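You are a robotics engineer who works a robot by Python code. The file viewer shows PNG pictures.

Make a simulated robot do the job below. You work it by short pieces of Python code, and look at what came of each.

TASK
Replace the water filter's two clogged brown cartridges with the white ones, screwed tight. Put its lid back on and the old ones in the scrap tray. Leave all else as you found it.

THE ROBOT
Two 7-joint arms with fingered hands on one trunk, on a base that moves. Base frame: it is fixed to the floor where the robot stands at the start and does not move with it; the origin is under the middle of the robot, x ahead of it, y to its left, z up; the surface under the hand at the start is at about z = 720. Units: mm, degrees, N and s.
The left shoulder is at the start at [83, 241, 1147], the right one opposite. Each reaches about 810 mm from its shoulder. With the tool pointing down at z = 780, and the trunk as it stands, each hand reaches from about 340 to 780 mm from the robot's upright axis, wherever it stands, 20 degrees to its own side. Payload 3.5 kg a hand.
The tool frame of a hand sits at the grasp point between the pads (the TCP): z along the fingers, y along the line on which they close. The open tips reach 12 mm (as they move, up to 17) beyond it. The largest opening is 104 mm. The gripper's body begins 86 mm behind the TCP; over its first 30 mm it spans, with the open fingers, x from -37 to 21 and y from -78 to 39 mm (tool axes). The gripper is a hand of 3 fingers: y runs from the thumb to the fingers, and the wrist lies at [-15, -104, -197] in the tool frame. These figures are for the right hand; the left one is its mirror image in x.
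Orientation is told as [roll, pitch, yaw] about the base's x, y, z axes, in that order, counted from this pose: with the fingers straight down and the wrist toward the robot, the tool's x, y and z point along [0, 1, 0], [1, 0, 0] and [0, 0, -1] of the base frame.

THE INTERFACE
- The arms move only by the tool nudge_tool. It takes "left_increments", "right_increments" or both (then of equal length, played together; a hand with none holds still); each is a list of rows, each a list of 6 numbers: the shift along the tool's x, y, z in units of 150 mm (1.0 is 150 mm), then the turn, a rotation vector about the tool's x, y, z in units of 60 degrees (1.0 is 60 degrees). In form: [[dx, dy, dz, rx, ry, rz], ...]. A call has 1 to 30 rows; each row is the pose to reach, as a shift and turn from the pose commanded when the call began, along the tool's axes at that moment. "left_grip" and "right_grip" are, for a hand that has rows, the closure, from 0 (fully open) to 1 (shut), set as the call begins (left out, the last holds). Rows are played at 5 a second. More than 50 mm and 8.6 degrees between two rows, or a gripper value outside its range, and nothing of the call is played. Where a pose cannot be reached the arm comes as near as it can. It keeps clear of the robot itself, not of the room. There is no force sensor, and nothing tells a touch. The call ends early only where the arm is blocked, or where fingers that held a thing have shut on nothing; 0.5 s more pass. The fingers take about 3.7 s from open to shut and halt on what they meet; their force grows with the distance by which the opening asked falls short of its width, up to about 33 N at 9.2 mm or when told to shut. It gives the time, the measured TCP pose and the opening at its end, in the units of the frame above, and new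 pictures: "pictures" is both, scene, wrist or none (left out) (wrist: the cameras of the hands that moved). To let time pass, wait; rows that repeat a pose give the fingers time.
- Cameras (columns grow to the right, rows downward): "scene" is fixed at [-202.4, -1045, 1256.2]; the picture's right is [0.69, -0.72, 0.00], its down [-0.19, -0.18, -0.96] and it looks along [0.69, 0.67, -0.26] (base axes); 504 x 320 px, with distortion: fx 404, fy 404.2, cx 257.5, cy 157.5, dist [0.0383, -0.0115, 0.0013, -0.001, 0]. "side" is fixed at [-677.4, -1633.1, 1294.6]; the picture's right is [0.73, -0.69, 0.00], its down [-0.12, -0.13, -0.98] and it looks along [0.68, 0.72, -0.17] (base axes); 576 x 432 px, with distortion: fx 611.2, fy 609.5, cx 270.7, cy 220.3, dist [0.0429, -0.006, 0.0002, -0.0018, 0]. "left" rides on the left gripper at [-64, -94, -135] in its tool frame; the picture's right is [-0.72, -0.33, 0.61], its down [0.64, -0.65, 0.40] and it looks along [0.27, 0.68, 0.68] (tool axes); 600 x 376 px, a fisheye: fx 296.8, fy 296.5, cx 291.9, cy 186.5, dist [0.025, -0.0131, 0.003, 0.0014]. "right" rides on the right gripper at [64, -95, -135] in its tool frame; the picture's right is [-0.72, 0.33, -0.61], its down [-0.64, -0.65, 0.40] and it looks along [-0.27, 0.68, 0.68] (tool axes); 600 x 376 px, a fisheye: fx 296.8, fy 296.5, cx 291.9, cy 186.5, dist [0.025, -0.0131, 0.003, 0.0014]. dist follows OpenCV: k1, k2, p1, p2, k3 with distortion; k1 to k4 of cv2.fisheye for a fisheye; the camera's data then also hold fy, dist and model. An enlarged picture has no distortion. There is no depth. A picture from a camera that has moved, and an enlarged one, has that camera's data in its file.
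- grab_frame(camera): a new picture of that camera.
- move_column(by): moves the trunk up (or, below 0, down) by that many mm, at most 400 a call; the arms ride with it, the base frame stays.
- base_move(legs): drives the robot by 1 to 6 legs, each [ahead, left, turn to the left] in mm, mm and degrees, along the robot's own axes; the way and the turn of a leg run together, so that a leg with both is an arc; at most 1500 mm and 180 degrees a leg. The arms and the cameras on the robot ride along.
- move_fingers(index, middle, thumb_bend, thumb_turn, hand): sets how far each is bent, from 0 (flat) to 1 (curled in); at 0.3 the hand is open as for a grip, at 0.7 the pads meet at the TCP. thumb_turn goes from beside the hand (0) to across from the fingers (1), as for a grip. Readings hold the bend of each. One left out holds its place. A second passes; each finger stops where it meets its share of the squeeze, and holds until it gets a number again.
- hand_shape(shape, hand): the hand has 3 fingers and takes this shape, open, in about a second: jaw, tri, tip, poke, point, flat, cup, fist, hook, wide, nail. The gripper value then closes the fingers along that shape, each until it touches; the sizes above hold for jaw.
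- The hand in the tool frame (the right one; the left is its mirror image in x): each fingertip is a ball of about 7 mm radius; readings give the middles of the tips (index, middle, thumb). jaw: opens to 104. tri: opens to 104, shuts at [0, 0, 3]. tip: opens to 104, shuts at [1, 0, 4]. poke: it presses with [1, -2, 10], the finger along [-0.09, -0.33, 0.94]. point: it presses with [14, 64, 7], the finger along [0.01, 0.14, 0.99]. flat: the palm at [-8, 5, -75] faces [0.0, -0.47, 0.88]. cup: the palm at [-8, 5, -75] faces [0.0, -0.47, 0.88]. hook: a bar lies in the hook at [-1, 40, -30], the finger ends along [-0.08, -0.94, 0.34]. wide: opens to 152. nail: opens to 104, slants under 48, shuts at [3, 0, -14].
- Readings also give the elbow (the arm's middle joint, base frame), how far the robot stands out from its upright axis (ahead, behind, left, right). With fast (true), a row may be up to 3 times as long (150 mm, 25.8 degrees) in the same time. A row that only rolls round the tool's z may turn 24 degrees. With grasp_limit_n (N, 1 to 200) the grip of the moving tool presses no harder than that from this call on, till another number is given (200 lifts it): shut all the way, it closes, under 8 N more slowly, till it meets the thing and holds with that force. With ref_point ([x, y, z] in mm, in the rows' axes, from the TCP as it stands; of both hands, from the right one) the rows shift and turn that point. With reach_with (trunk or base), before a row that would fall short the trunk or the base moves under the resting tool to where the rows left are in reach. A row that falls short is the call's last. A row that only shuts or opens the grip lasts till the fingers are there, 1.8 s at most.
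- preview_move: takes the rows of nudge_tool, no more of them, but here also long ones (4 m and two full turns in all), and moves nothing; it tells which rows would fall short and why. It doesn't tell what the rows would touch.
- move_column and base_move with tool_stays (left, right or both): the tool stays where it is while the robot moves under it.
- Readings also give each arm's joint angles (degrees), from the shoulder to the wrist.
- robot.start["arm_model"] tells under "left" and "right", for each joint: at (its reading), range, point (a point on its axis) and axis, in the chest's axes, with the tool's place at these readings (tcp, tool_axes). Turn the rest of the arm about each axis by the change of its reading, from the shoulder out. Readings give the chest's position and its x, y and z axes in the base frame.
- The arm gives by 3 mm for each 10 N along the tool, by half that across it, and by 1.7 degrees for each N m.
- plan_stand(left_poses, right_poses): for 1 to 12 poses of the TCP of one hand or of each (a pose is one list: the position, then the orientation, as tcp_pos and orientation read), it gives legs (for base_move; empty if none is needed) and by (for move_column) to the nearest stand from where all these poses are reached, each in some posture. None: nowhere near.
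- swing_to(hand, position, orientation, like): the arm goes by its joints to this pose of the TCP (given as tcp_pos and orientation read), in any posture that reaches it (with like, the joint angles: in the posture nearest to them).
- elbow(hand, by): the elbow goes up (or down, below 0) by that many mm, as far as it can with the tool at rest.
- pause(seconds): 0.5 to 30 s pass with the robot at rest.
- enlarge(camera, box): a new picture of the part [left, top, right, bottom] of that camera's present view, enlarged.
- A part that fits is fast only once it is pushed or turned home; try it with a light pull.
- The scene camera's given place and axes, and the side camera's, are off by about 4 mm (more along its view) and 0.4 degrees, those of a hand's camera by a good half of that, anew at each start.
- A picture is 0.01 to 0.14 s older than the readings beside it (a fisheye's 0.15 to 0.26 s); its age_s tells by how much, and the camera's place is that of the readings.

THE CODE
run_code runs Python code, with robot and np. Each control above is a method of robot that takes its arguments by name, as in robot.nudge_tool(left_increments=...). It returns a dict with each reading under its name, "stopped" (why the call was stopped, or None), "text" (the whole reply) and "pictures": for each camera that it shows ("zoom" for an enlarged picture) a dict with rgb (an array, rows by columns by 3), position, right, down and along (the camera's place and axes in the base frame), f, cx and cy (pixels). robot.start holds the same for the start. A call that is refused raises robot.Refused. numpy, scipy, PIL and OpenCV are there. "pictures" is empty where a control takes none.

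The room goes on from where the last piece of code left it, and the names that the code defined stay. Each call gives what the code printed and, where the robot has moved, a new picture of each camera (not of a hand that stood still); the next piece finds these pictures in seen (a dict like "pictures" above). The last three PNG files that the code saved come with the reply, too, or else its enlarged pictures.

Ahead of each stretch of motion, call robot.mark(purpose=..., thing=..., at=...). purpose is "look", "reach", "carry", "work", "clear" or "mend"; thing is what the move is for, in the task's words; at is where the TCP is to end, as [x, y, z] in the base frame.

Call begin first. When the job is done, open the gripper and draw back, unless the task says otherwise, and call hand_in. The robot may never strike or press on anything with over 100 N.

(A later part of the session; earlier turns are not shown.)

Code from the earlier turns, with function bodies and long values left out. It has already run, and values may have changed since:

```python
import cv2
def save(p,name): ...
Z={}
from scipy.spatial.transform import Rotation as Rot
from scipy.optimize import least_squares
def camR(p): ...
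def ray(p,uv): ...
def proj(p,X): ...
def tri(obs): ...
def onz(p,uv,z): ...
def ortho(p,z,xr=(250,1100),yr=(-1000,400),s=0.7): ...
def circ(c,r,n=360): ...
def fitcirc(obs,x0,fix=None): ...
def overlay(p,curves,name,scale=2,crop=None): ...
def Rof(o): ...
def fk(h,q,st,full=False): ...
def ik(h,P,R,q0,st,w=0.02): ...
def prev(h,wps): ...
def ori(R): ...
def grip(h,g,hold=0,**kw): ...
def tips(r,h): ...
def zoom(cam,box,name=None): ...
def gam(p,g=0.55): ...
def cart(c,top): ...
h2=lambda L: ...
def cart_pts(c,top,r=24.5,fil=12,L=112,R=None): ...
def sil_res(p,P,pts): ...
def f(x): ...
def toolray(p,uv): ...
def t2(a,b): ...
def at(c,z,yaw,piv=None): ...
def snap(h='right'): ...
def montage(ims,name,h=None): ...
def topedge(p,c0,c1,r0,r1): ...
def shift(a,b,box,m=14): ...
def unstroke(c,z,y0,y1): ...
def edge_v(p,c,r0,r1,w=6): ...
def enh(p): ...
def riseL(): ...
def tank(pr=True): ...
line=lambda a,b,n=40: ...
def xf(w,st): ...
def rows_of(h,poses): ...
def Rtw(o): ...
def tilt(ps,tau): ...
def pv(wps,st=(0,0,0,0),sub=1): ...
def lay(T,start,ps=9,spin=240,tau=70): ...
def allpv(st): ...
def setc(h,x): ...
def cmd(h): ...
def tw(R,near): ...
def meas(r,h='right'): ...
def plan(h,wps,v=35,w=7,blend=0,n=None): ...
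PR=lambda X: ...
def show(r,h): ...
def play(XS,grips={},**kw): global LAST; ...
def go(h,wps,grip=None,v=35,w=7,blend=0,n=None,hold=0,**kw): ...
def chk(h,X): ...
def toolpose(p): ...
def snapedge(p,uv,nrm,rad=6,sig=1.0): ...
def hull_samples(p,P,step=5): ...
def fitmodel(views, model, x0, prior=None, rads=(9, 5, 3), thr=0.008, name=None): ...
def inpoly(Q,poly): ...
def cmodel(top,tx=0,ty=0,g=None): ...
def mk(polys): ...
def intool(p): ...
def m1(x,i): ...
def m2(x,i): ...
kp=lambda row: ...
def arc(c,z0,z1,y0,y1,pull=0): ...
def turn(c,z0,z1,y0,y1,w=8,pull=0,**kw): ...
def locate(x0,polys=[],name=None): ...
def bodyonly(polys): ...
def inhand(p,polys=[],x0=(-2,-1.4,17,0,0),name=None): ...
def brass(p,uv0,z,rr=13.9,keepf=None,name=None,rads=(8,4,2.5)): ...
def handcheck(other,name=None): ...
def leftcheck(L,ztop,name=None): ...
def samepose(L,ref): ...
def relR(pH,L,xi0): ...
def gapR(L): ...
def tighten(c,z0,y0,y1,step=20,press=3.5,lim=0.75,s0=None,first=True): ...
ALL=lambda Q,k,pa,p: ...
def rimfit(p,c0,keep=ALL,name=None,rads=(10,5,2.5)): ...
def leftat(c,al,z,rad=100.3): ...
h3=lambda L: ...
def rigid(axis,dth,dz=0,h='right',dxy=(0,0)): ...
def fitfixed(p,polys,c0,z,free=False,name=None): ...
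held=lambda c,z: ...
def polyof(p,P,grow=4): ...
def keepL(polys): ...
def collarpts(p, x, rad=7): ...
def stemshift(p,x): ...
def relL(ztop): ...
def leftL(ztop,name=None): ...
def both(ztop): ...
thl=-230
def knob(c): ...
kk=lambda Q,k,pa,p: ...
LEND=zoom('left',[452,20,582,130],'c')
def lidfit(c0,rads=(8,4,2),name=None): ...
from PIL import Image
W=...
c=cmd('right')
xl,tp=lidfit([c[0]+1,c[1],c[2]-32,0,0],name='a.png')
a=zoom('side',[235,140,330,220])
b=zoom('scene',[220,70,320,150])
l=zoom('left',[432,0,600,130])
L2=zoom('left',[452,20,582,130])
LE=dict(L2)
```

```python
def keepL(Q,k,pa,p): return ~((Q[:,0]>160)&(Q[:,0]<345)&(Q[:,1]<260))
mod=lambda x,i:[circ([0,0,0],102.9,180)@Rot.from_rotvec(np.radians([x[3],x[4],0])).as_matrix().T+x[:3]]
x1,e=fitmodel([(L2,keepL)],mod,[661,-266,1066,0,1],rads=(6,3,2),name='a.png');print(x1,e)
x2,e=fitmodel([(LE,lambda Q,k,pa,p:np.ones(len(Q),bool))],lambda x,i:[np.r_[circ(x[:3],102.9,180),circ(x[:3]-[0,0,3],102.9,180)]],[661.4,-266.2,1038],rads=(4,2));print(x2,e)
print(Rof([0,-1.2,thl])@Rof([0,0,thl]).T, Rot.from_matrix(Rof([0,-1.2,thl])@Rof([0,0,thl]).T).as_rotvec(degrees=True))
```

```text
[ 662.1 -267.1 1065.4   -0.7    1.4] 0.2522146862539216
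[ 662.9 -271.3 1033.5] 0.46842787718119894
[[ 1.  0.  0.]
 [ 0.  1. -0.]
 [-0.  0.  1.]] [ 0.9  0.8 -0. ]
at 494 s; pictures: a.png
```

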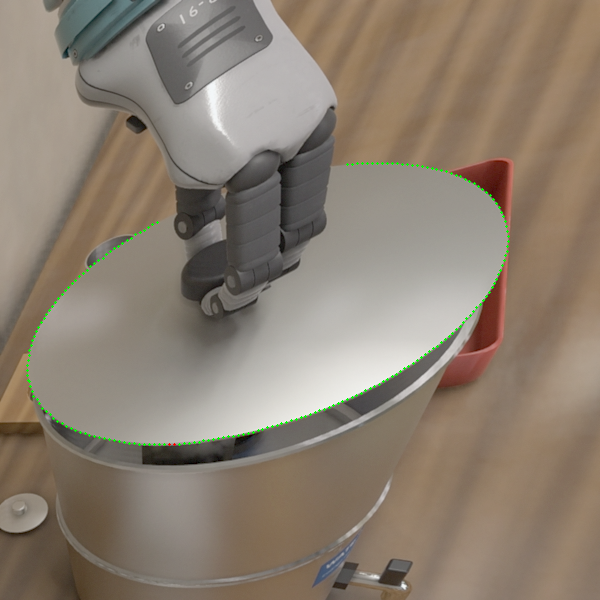

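```python
s_=least_squares(lambda t:Rot.from_matrix(Rof([t[0],t[1],thl])@Rof([0,0,thl]).T).as_rotvec(degrees=True)[:2]-[0.7,-1.4],[0.1,0.1]).x
print(s_)
c=cmd('right');P=[c[0]-1.3,c[1]+0.6]
T0=tank()
r=go('right',[[P[0],P[1],1084,s_[0],s_[1],thl],[P[0],P[1],1071,s_[0],s_[1],thl]],v=7)
robot.mark(purpose='work',thing='lid',at=[P[0],P[1],1067])
r=go('right',[[P[0],P[1],1066.5,s_[0],s_[1],thl]],n=2)
T1=tank()
c=cmd('right')
xl,tp=lidfit([c[0]+2,c[1],1040,0,0])
print(tp)
a=zoom('side',[235,150,330,225]);L3=zoom('left',[452,20,582,130])
x1,e=fitmodel([(L3,keepL)],mod,[661.5,-266,1040,0,0],rads=(4,3,2));print(x1,e)
for n,p in (('a.png',a),('b.png',L3)):
    im=Image.fromarray(p['rgb']);im.resize((im.width*2,im.height*2),Image.BICUBIC).save(n)
montage([Z['d_f']['rgb'],T1['rgb']],'c.png')
```

```text
[-1.5  0.4]
tank px(~mm) rimR,rimL,label,tap [-1.9  0.6] [-2.5  0.1] [-9.9 -1.3] [-9.9 -2. ]
right t 495.4 cmd [ 657.6 -263.6 1071.    -1.5    0.4 -230. ] err [-0.2 -0.6  0.6  0.4  0.2  0.2] open 22.9 tips [  6.1  18.2 -10.3  18.3  -0.8 -22.5] q [ 96  52 -94  82 -52  86  94]
right t 495.9 cmd [ 657.6 -263.6 1066.5   -1.5    0.4 -230. ] err [-0.4 -1.   3.8  0.5  0.1  0.2] open 23.0 tips [  6.1  18.2 -10.5  19.4  -0.8 -22.5] q [ 95  52 -93  82 -52  85  94]
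tank px(~mm) rimR,rimL,label,tap [-1.4 11.5] [10.9 11.5] [-9.9 -1.3] [-9.9 -2. ]
lid [ 659.7 -263.4 1038.8    0.3    1.3] 0.08 rel TCP [  3.2   0.4 -32. ]
[ 656.5 -263.7 1070.8   -1.     0.4 -230. ]
[ 661.1 -265.  1039.7    0.    -0.1] 0.018703203217057762
at 496 s; pictures: scene, right, side, a.png, b.png, c.png
```

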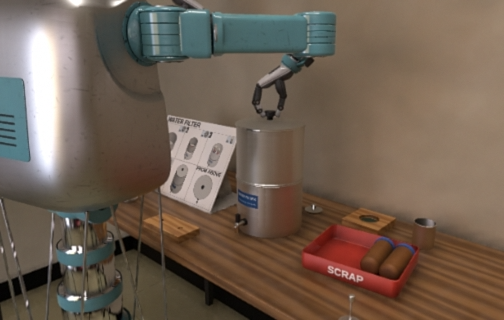

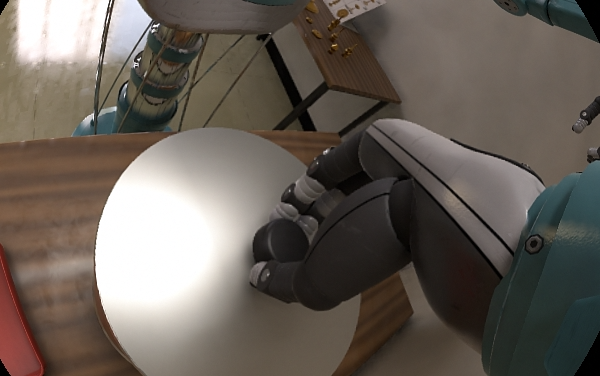

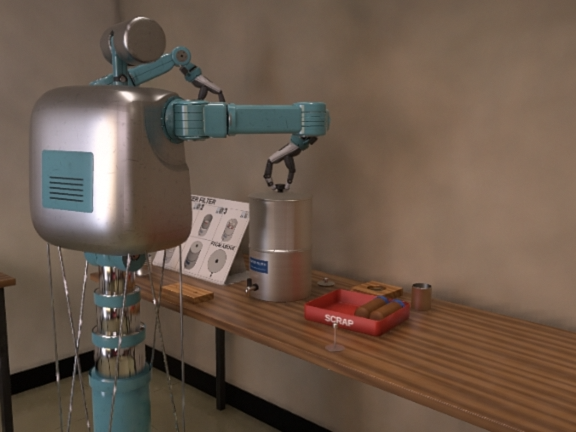

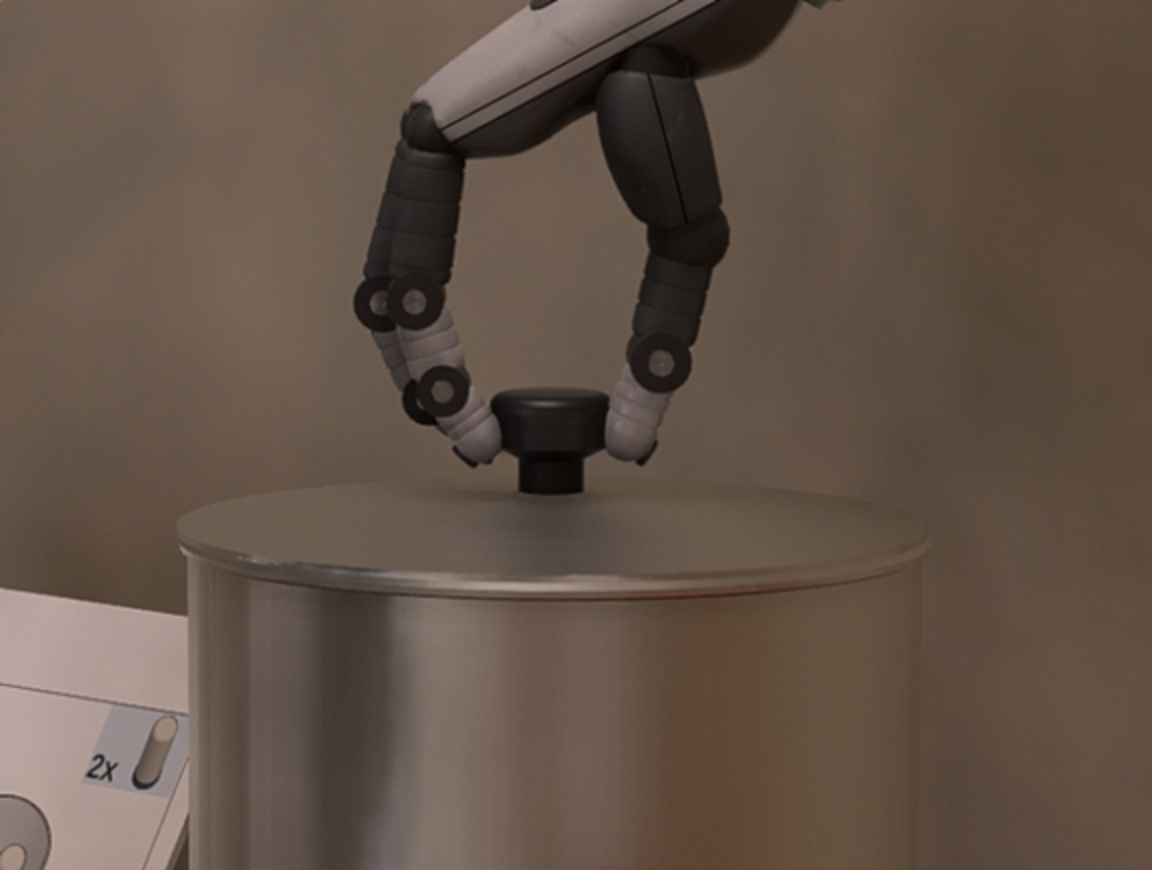

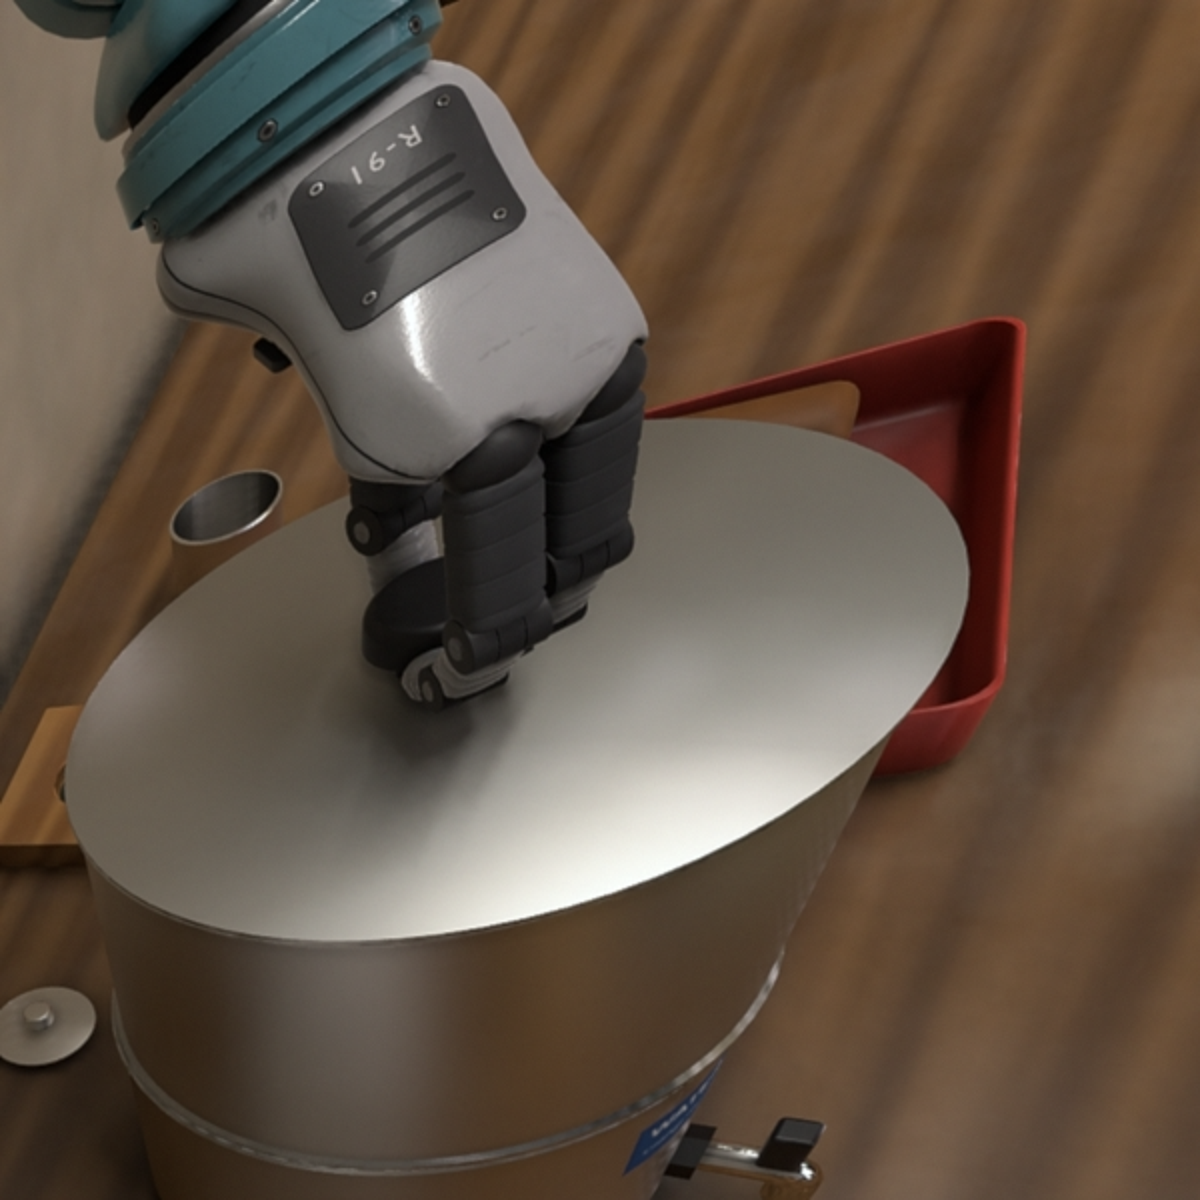

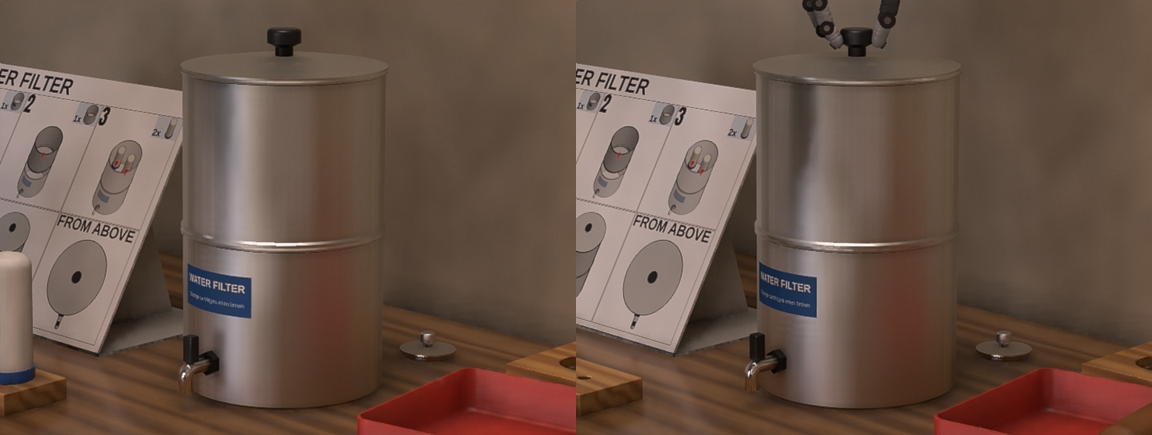

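```python
robot.mark(purpose='clear',thing='lid',at=[540,-440,1150])
r=go('right',[[P[0],P[1],1070,s_[0],s_[1],thl]],grip=0.48,n=1)
X=plan('right',[[P[0],P[1],1125,0,0,thl],[540,-440,1150,0,0,thl]],v=32,blend=14)
chk('right',X);print(X[:4])
print(r['text'][:900])
a=zoom('side',[235,150,330,225])
```

```text
right t 496.6 cmd [ 657.6 -263.6 1070.    -1.5    0.4 -230. ] err [-1.4  0.2 -0.9  0.3  0.   0.2] open 29.4 tips [  6.3  20.7 -10.5  21.2  -0.2 -24.6] q [ 95  52 -93  82 -53  86  94]
10 every row is in reach
[[ 657.6 -263.6 1086.4   -1.1    0.3 -230. ]
 [ 656.4 -265.5 1114.2   -0.3    0.1 -230. ]
 [ 645.8 -281.3 1127.1   -0.     0.  -230. ]
 [ 629.6 -305.6 1131.    -0.     0.  -230. ]]
time_s: 496.6
left_tcp_pos: [686.6, 116.1, 1289.2]
left_orientation: [-0.2, 0.1, -27.9]
left_opening: 32.2
left_shape: jaw
left_bend: [0.58, 0.58, 0.57, 1.0]
left_fingertips: [[-6.5, 22.1, 4.5], [11.6, 21.8, 4.7], [0.7, -25.1, 3.2]]
left_joint angles: [111.3, 21.5, -76.3, 61.5, 96.2, -78.0, -1.3]
left_elbow: [366.3, 263.3, 1369.2]
right_tcp_pos: [656.2, -263.4, 1069.1]
right_orientation: [1.1, 0.7, 130.2]
right_opening: 29.4
right_shape: jaw
right_bend: [0.6, 0.59, 0.57, 1.0]
right_fingertips: [[6.3, 20.7, 4.1], [-10.5, 21.2, 3.6], [-0.2, -24.6, 3.1]]
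right_joint angles: [95.3, 52.2, -93.4, 81.6, -52.6, 85.5, 93.8]
right_elbow: [522.2, -508.2, 1281.3]
right joints allow a turn about the tool's z of: [60.0, -280.0]
trunk travel left (down, up): [-374.0, 380.0]
robot x, y, heading: [146.2, -142.9, 16.6]
stands out: [647.0, 240.0, 398.0, 526.0]
chest position: [174.3, -132.2, 1279.9]
chest
at 497 s; pictures: scene, right, side, 773_zoom.png
```

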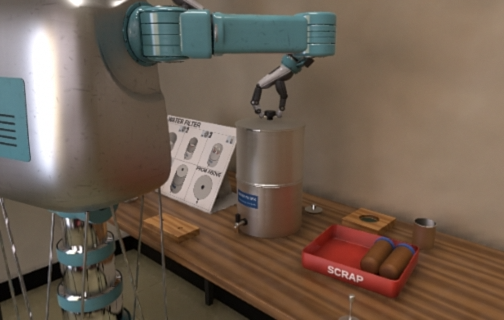

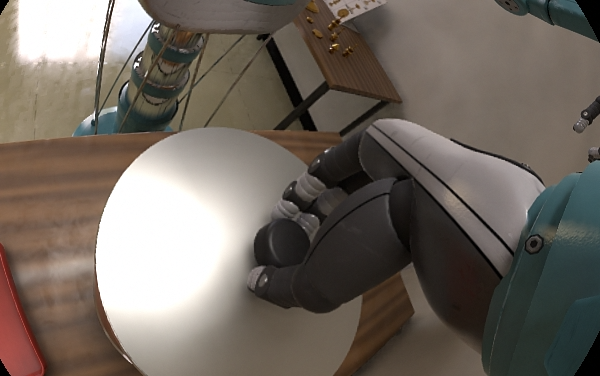

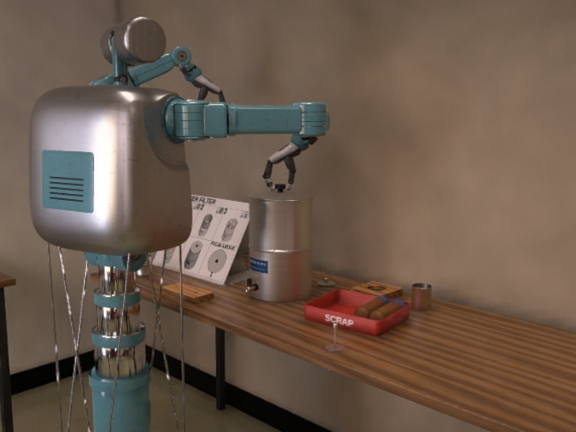

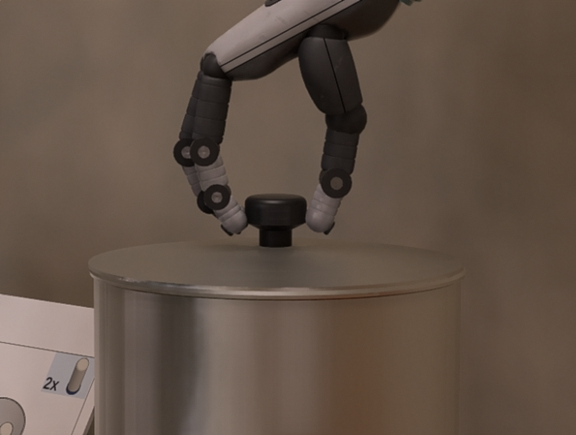

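```python
c=cmd('right')
X=np.vstack([c+[0,0,.3,0,0,0],c+[0,0,1.5,0,0,0],c+[0,0,6,0,0,0],plan('right',[[P[0],P[1],1125,0,0,thl],[540,-440,1150,0,0,thl]],v=28,blend=14)])
XL=np.repeat(cmd('left')[None],len(X),0)
r=play({'right':X,'left':XL},{'right':0,'left':0})
T2=tank()
L4=zoom('left',[452,20,582,130])
x1,e=fitmodel([(L4,lambda Q,k,pa,p:np.ones(len(Q),bool))],mod,[661.5,-266,1040,0,0],rads=(4,3,2));print(x1,e)
sf=zoom('scene',[230,100,310,245]);tr=zoom('scene',[290,200,450,305])
montage([Z['d_f']['rgb'],T2['rgb']],'a.png')
montage([Z['s_f']['rgb'],sf['rgb'],tr['rgb']],'b.png')
s0=robot.start['pictures']['scene']['rgb'];s1=snap('scene')['rgb']
Image.fromarray(np.vstack([s0,s1])).resize((1008,1280),Image.BICUBIC).save('c.png')
```

```text
right t 501.4 cmd [ 540. -440. 1150.    0.    0. -230.] err [ 1.4 -0.7  0.3 -0.1 -0.1  0.1] open 96.2 tips [  6.3  57.5 -11.8  58.9   0.2 -59.2] q [103  90 -85 106 -48 104  93]
left t 501.4 cmd [ 685.  115. 1290.    0.    0.  -28.] err [ 1.6  1.  -0.7 -0.1  0.2  0.1] open 102.9 tips [ -6.1  54.4  10.7  59.2   0.6 -59.9] q [111  22 -76  62  96 -78  -1]
tank px(~mm) rimR,rimL,label,tap [-1.3 11.5] [11.1 11.5] [-9.9 -1.3] [-9.8 -2. ]
[ 661.3 -265.3 1039.5    0.    -0.1] 0.005420564279688733
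at 502 s; pictures: scene, right, left, side, a.png, b.png, c.png
```

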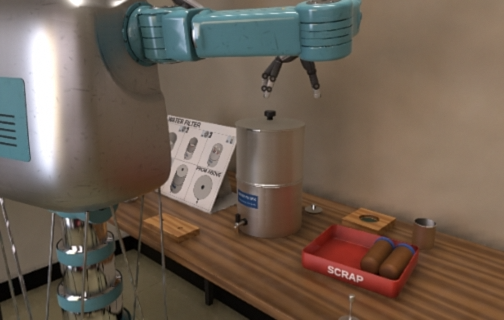

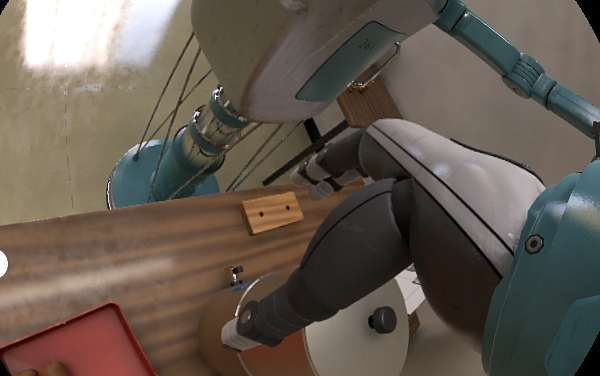

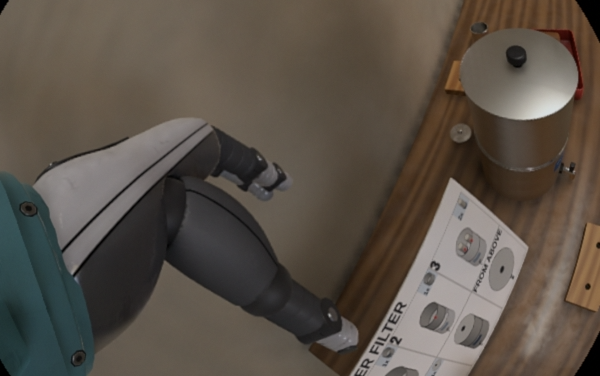

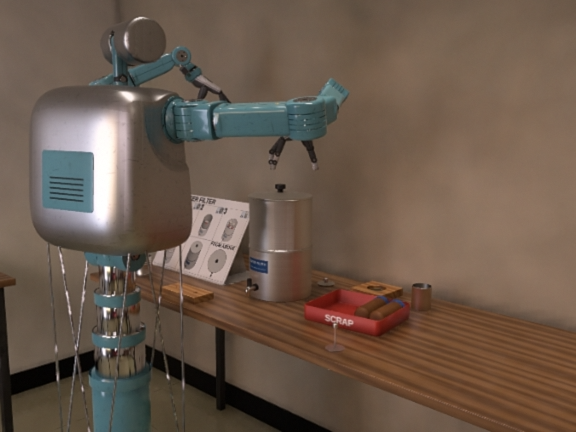

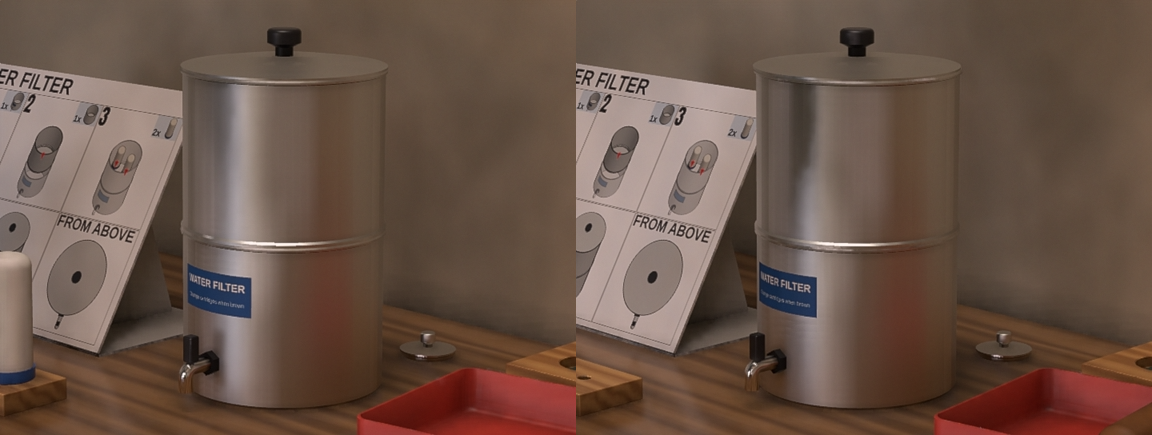

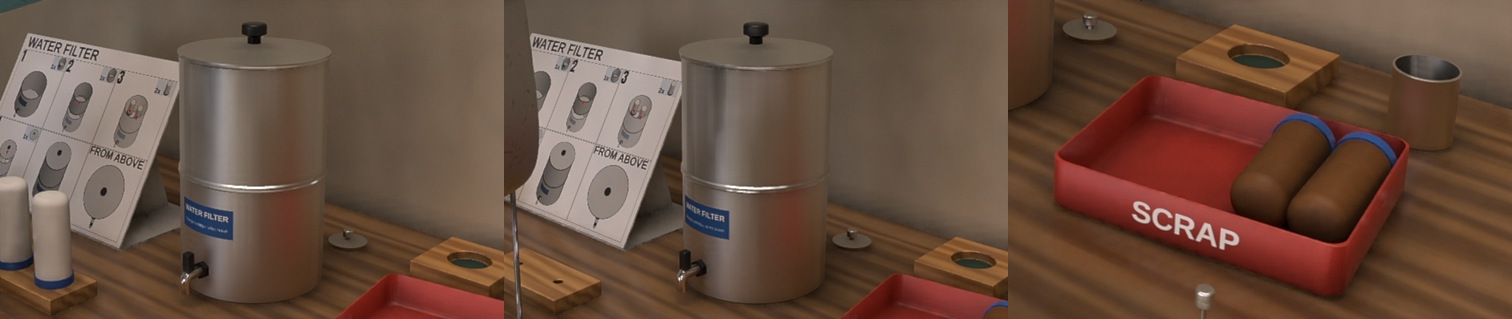

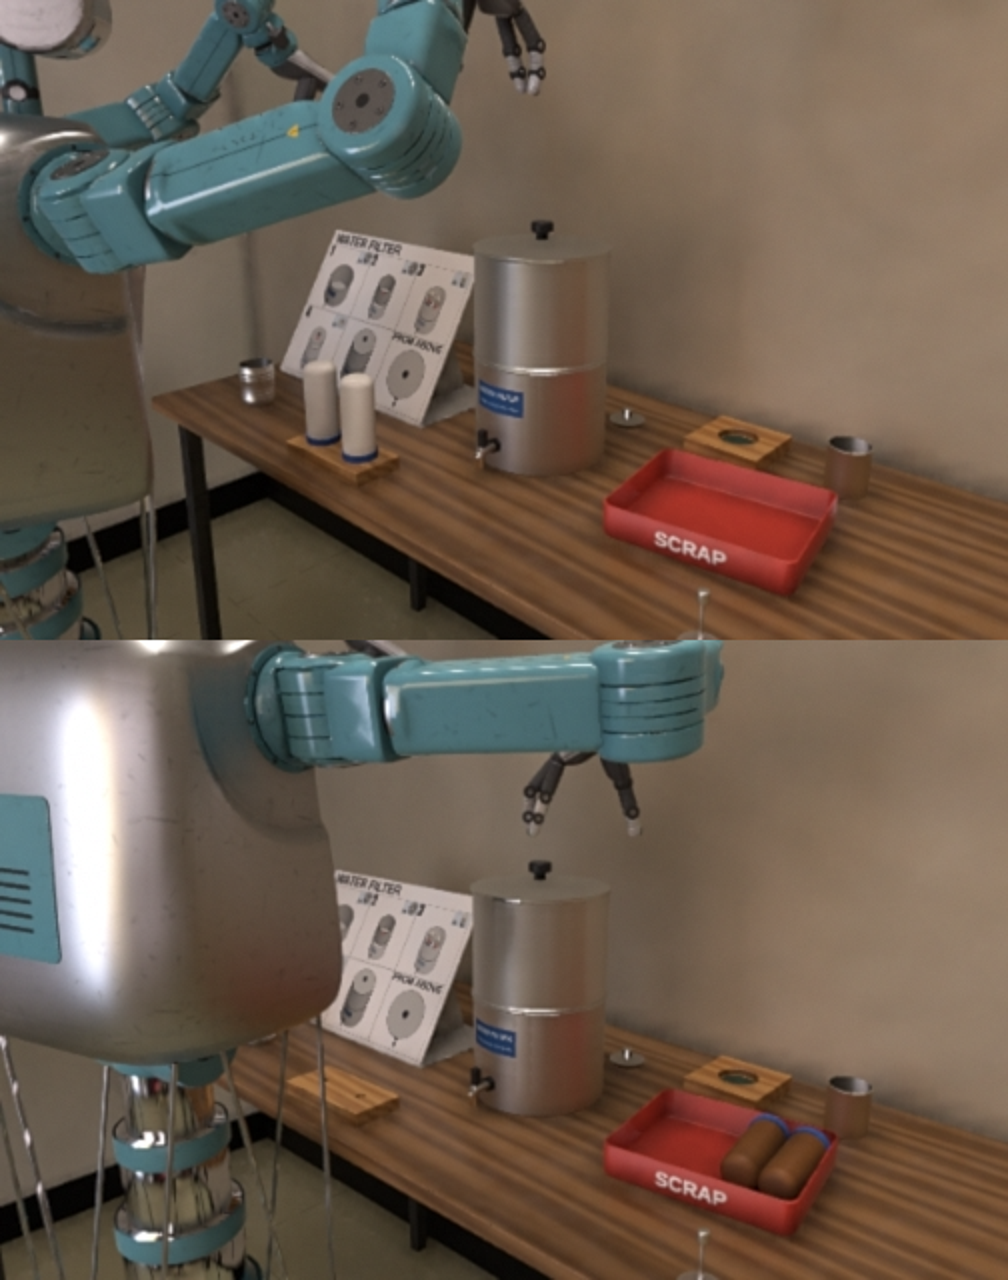

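```python
z=zoom('side',[110,235,230,315])
d0=robot.start['pictures']['side']['rgb'] if 'side' in robot.start['pictures'] else None
d1=snap('side')['rgb']
ims=[cv2.resize(d[225:365,110:450],None,fx=3,fy=3,interpolation=cv2.INTER_CUBIC) for d in (d0,d1) if d is not None]
Image.fromarray(np.vstack(ims)).save('a.png');Image.fromarray(z['rgb']).save('b.png')
```

```text
at 505 s; pictures: a.png, b.png
```

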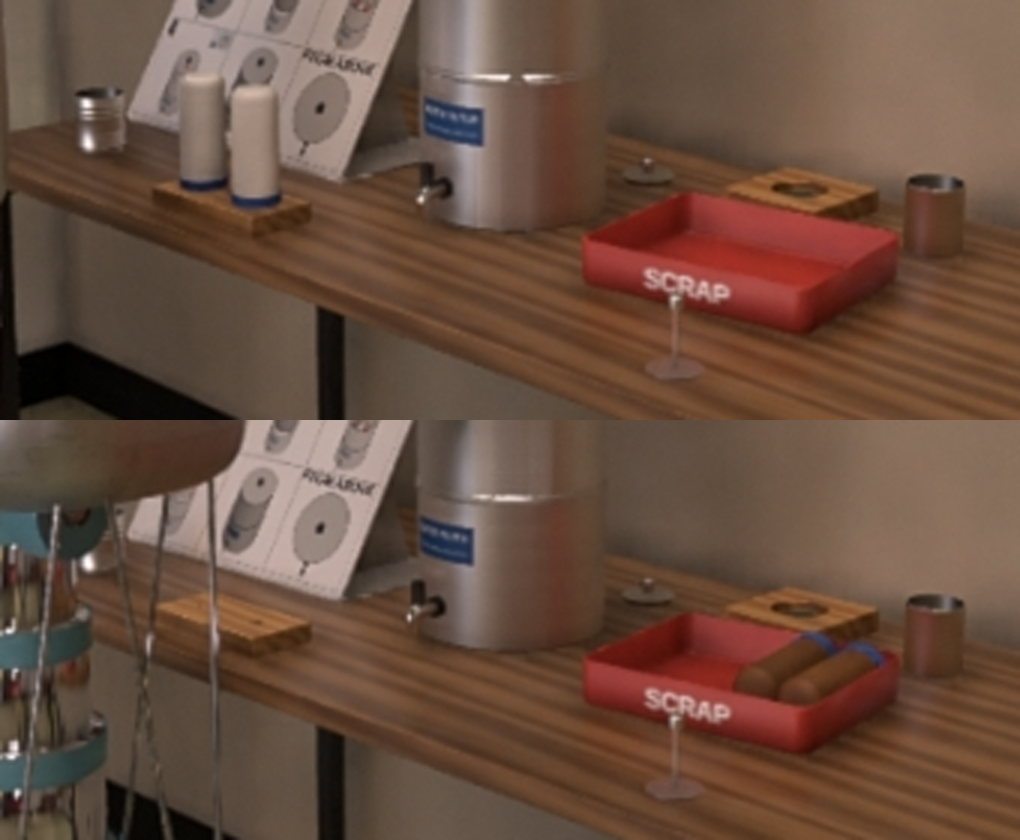

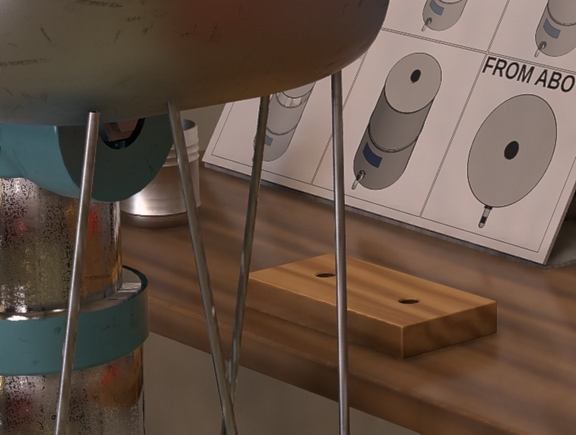

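Request:
hand_in()

```text
Handed in.
```

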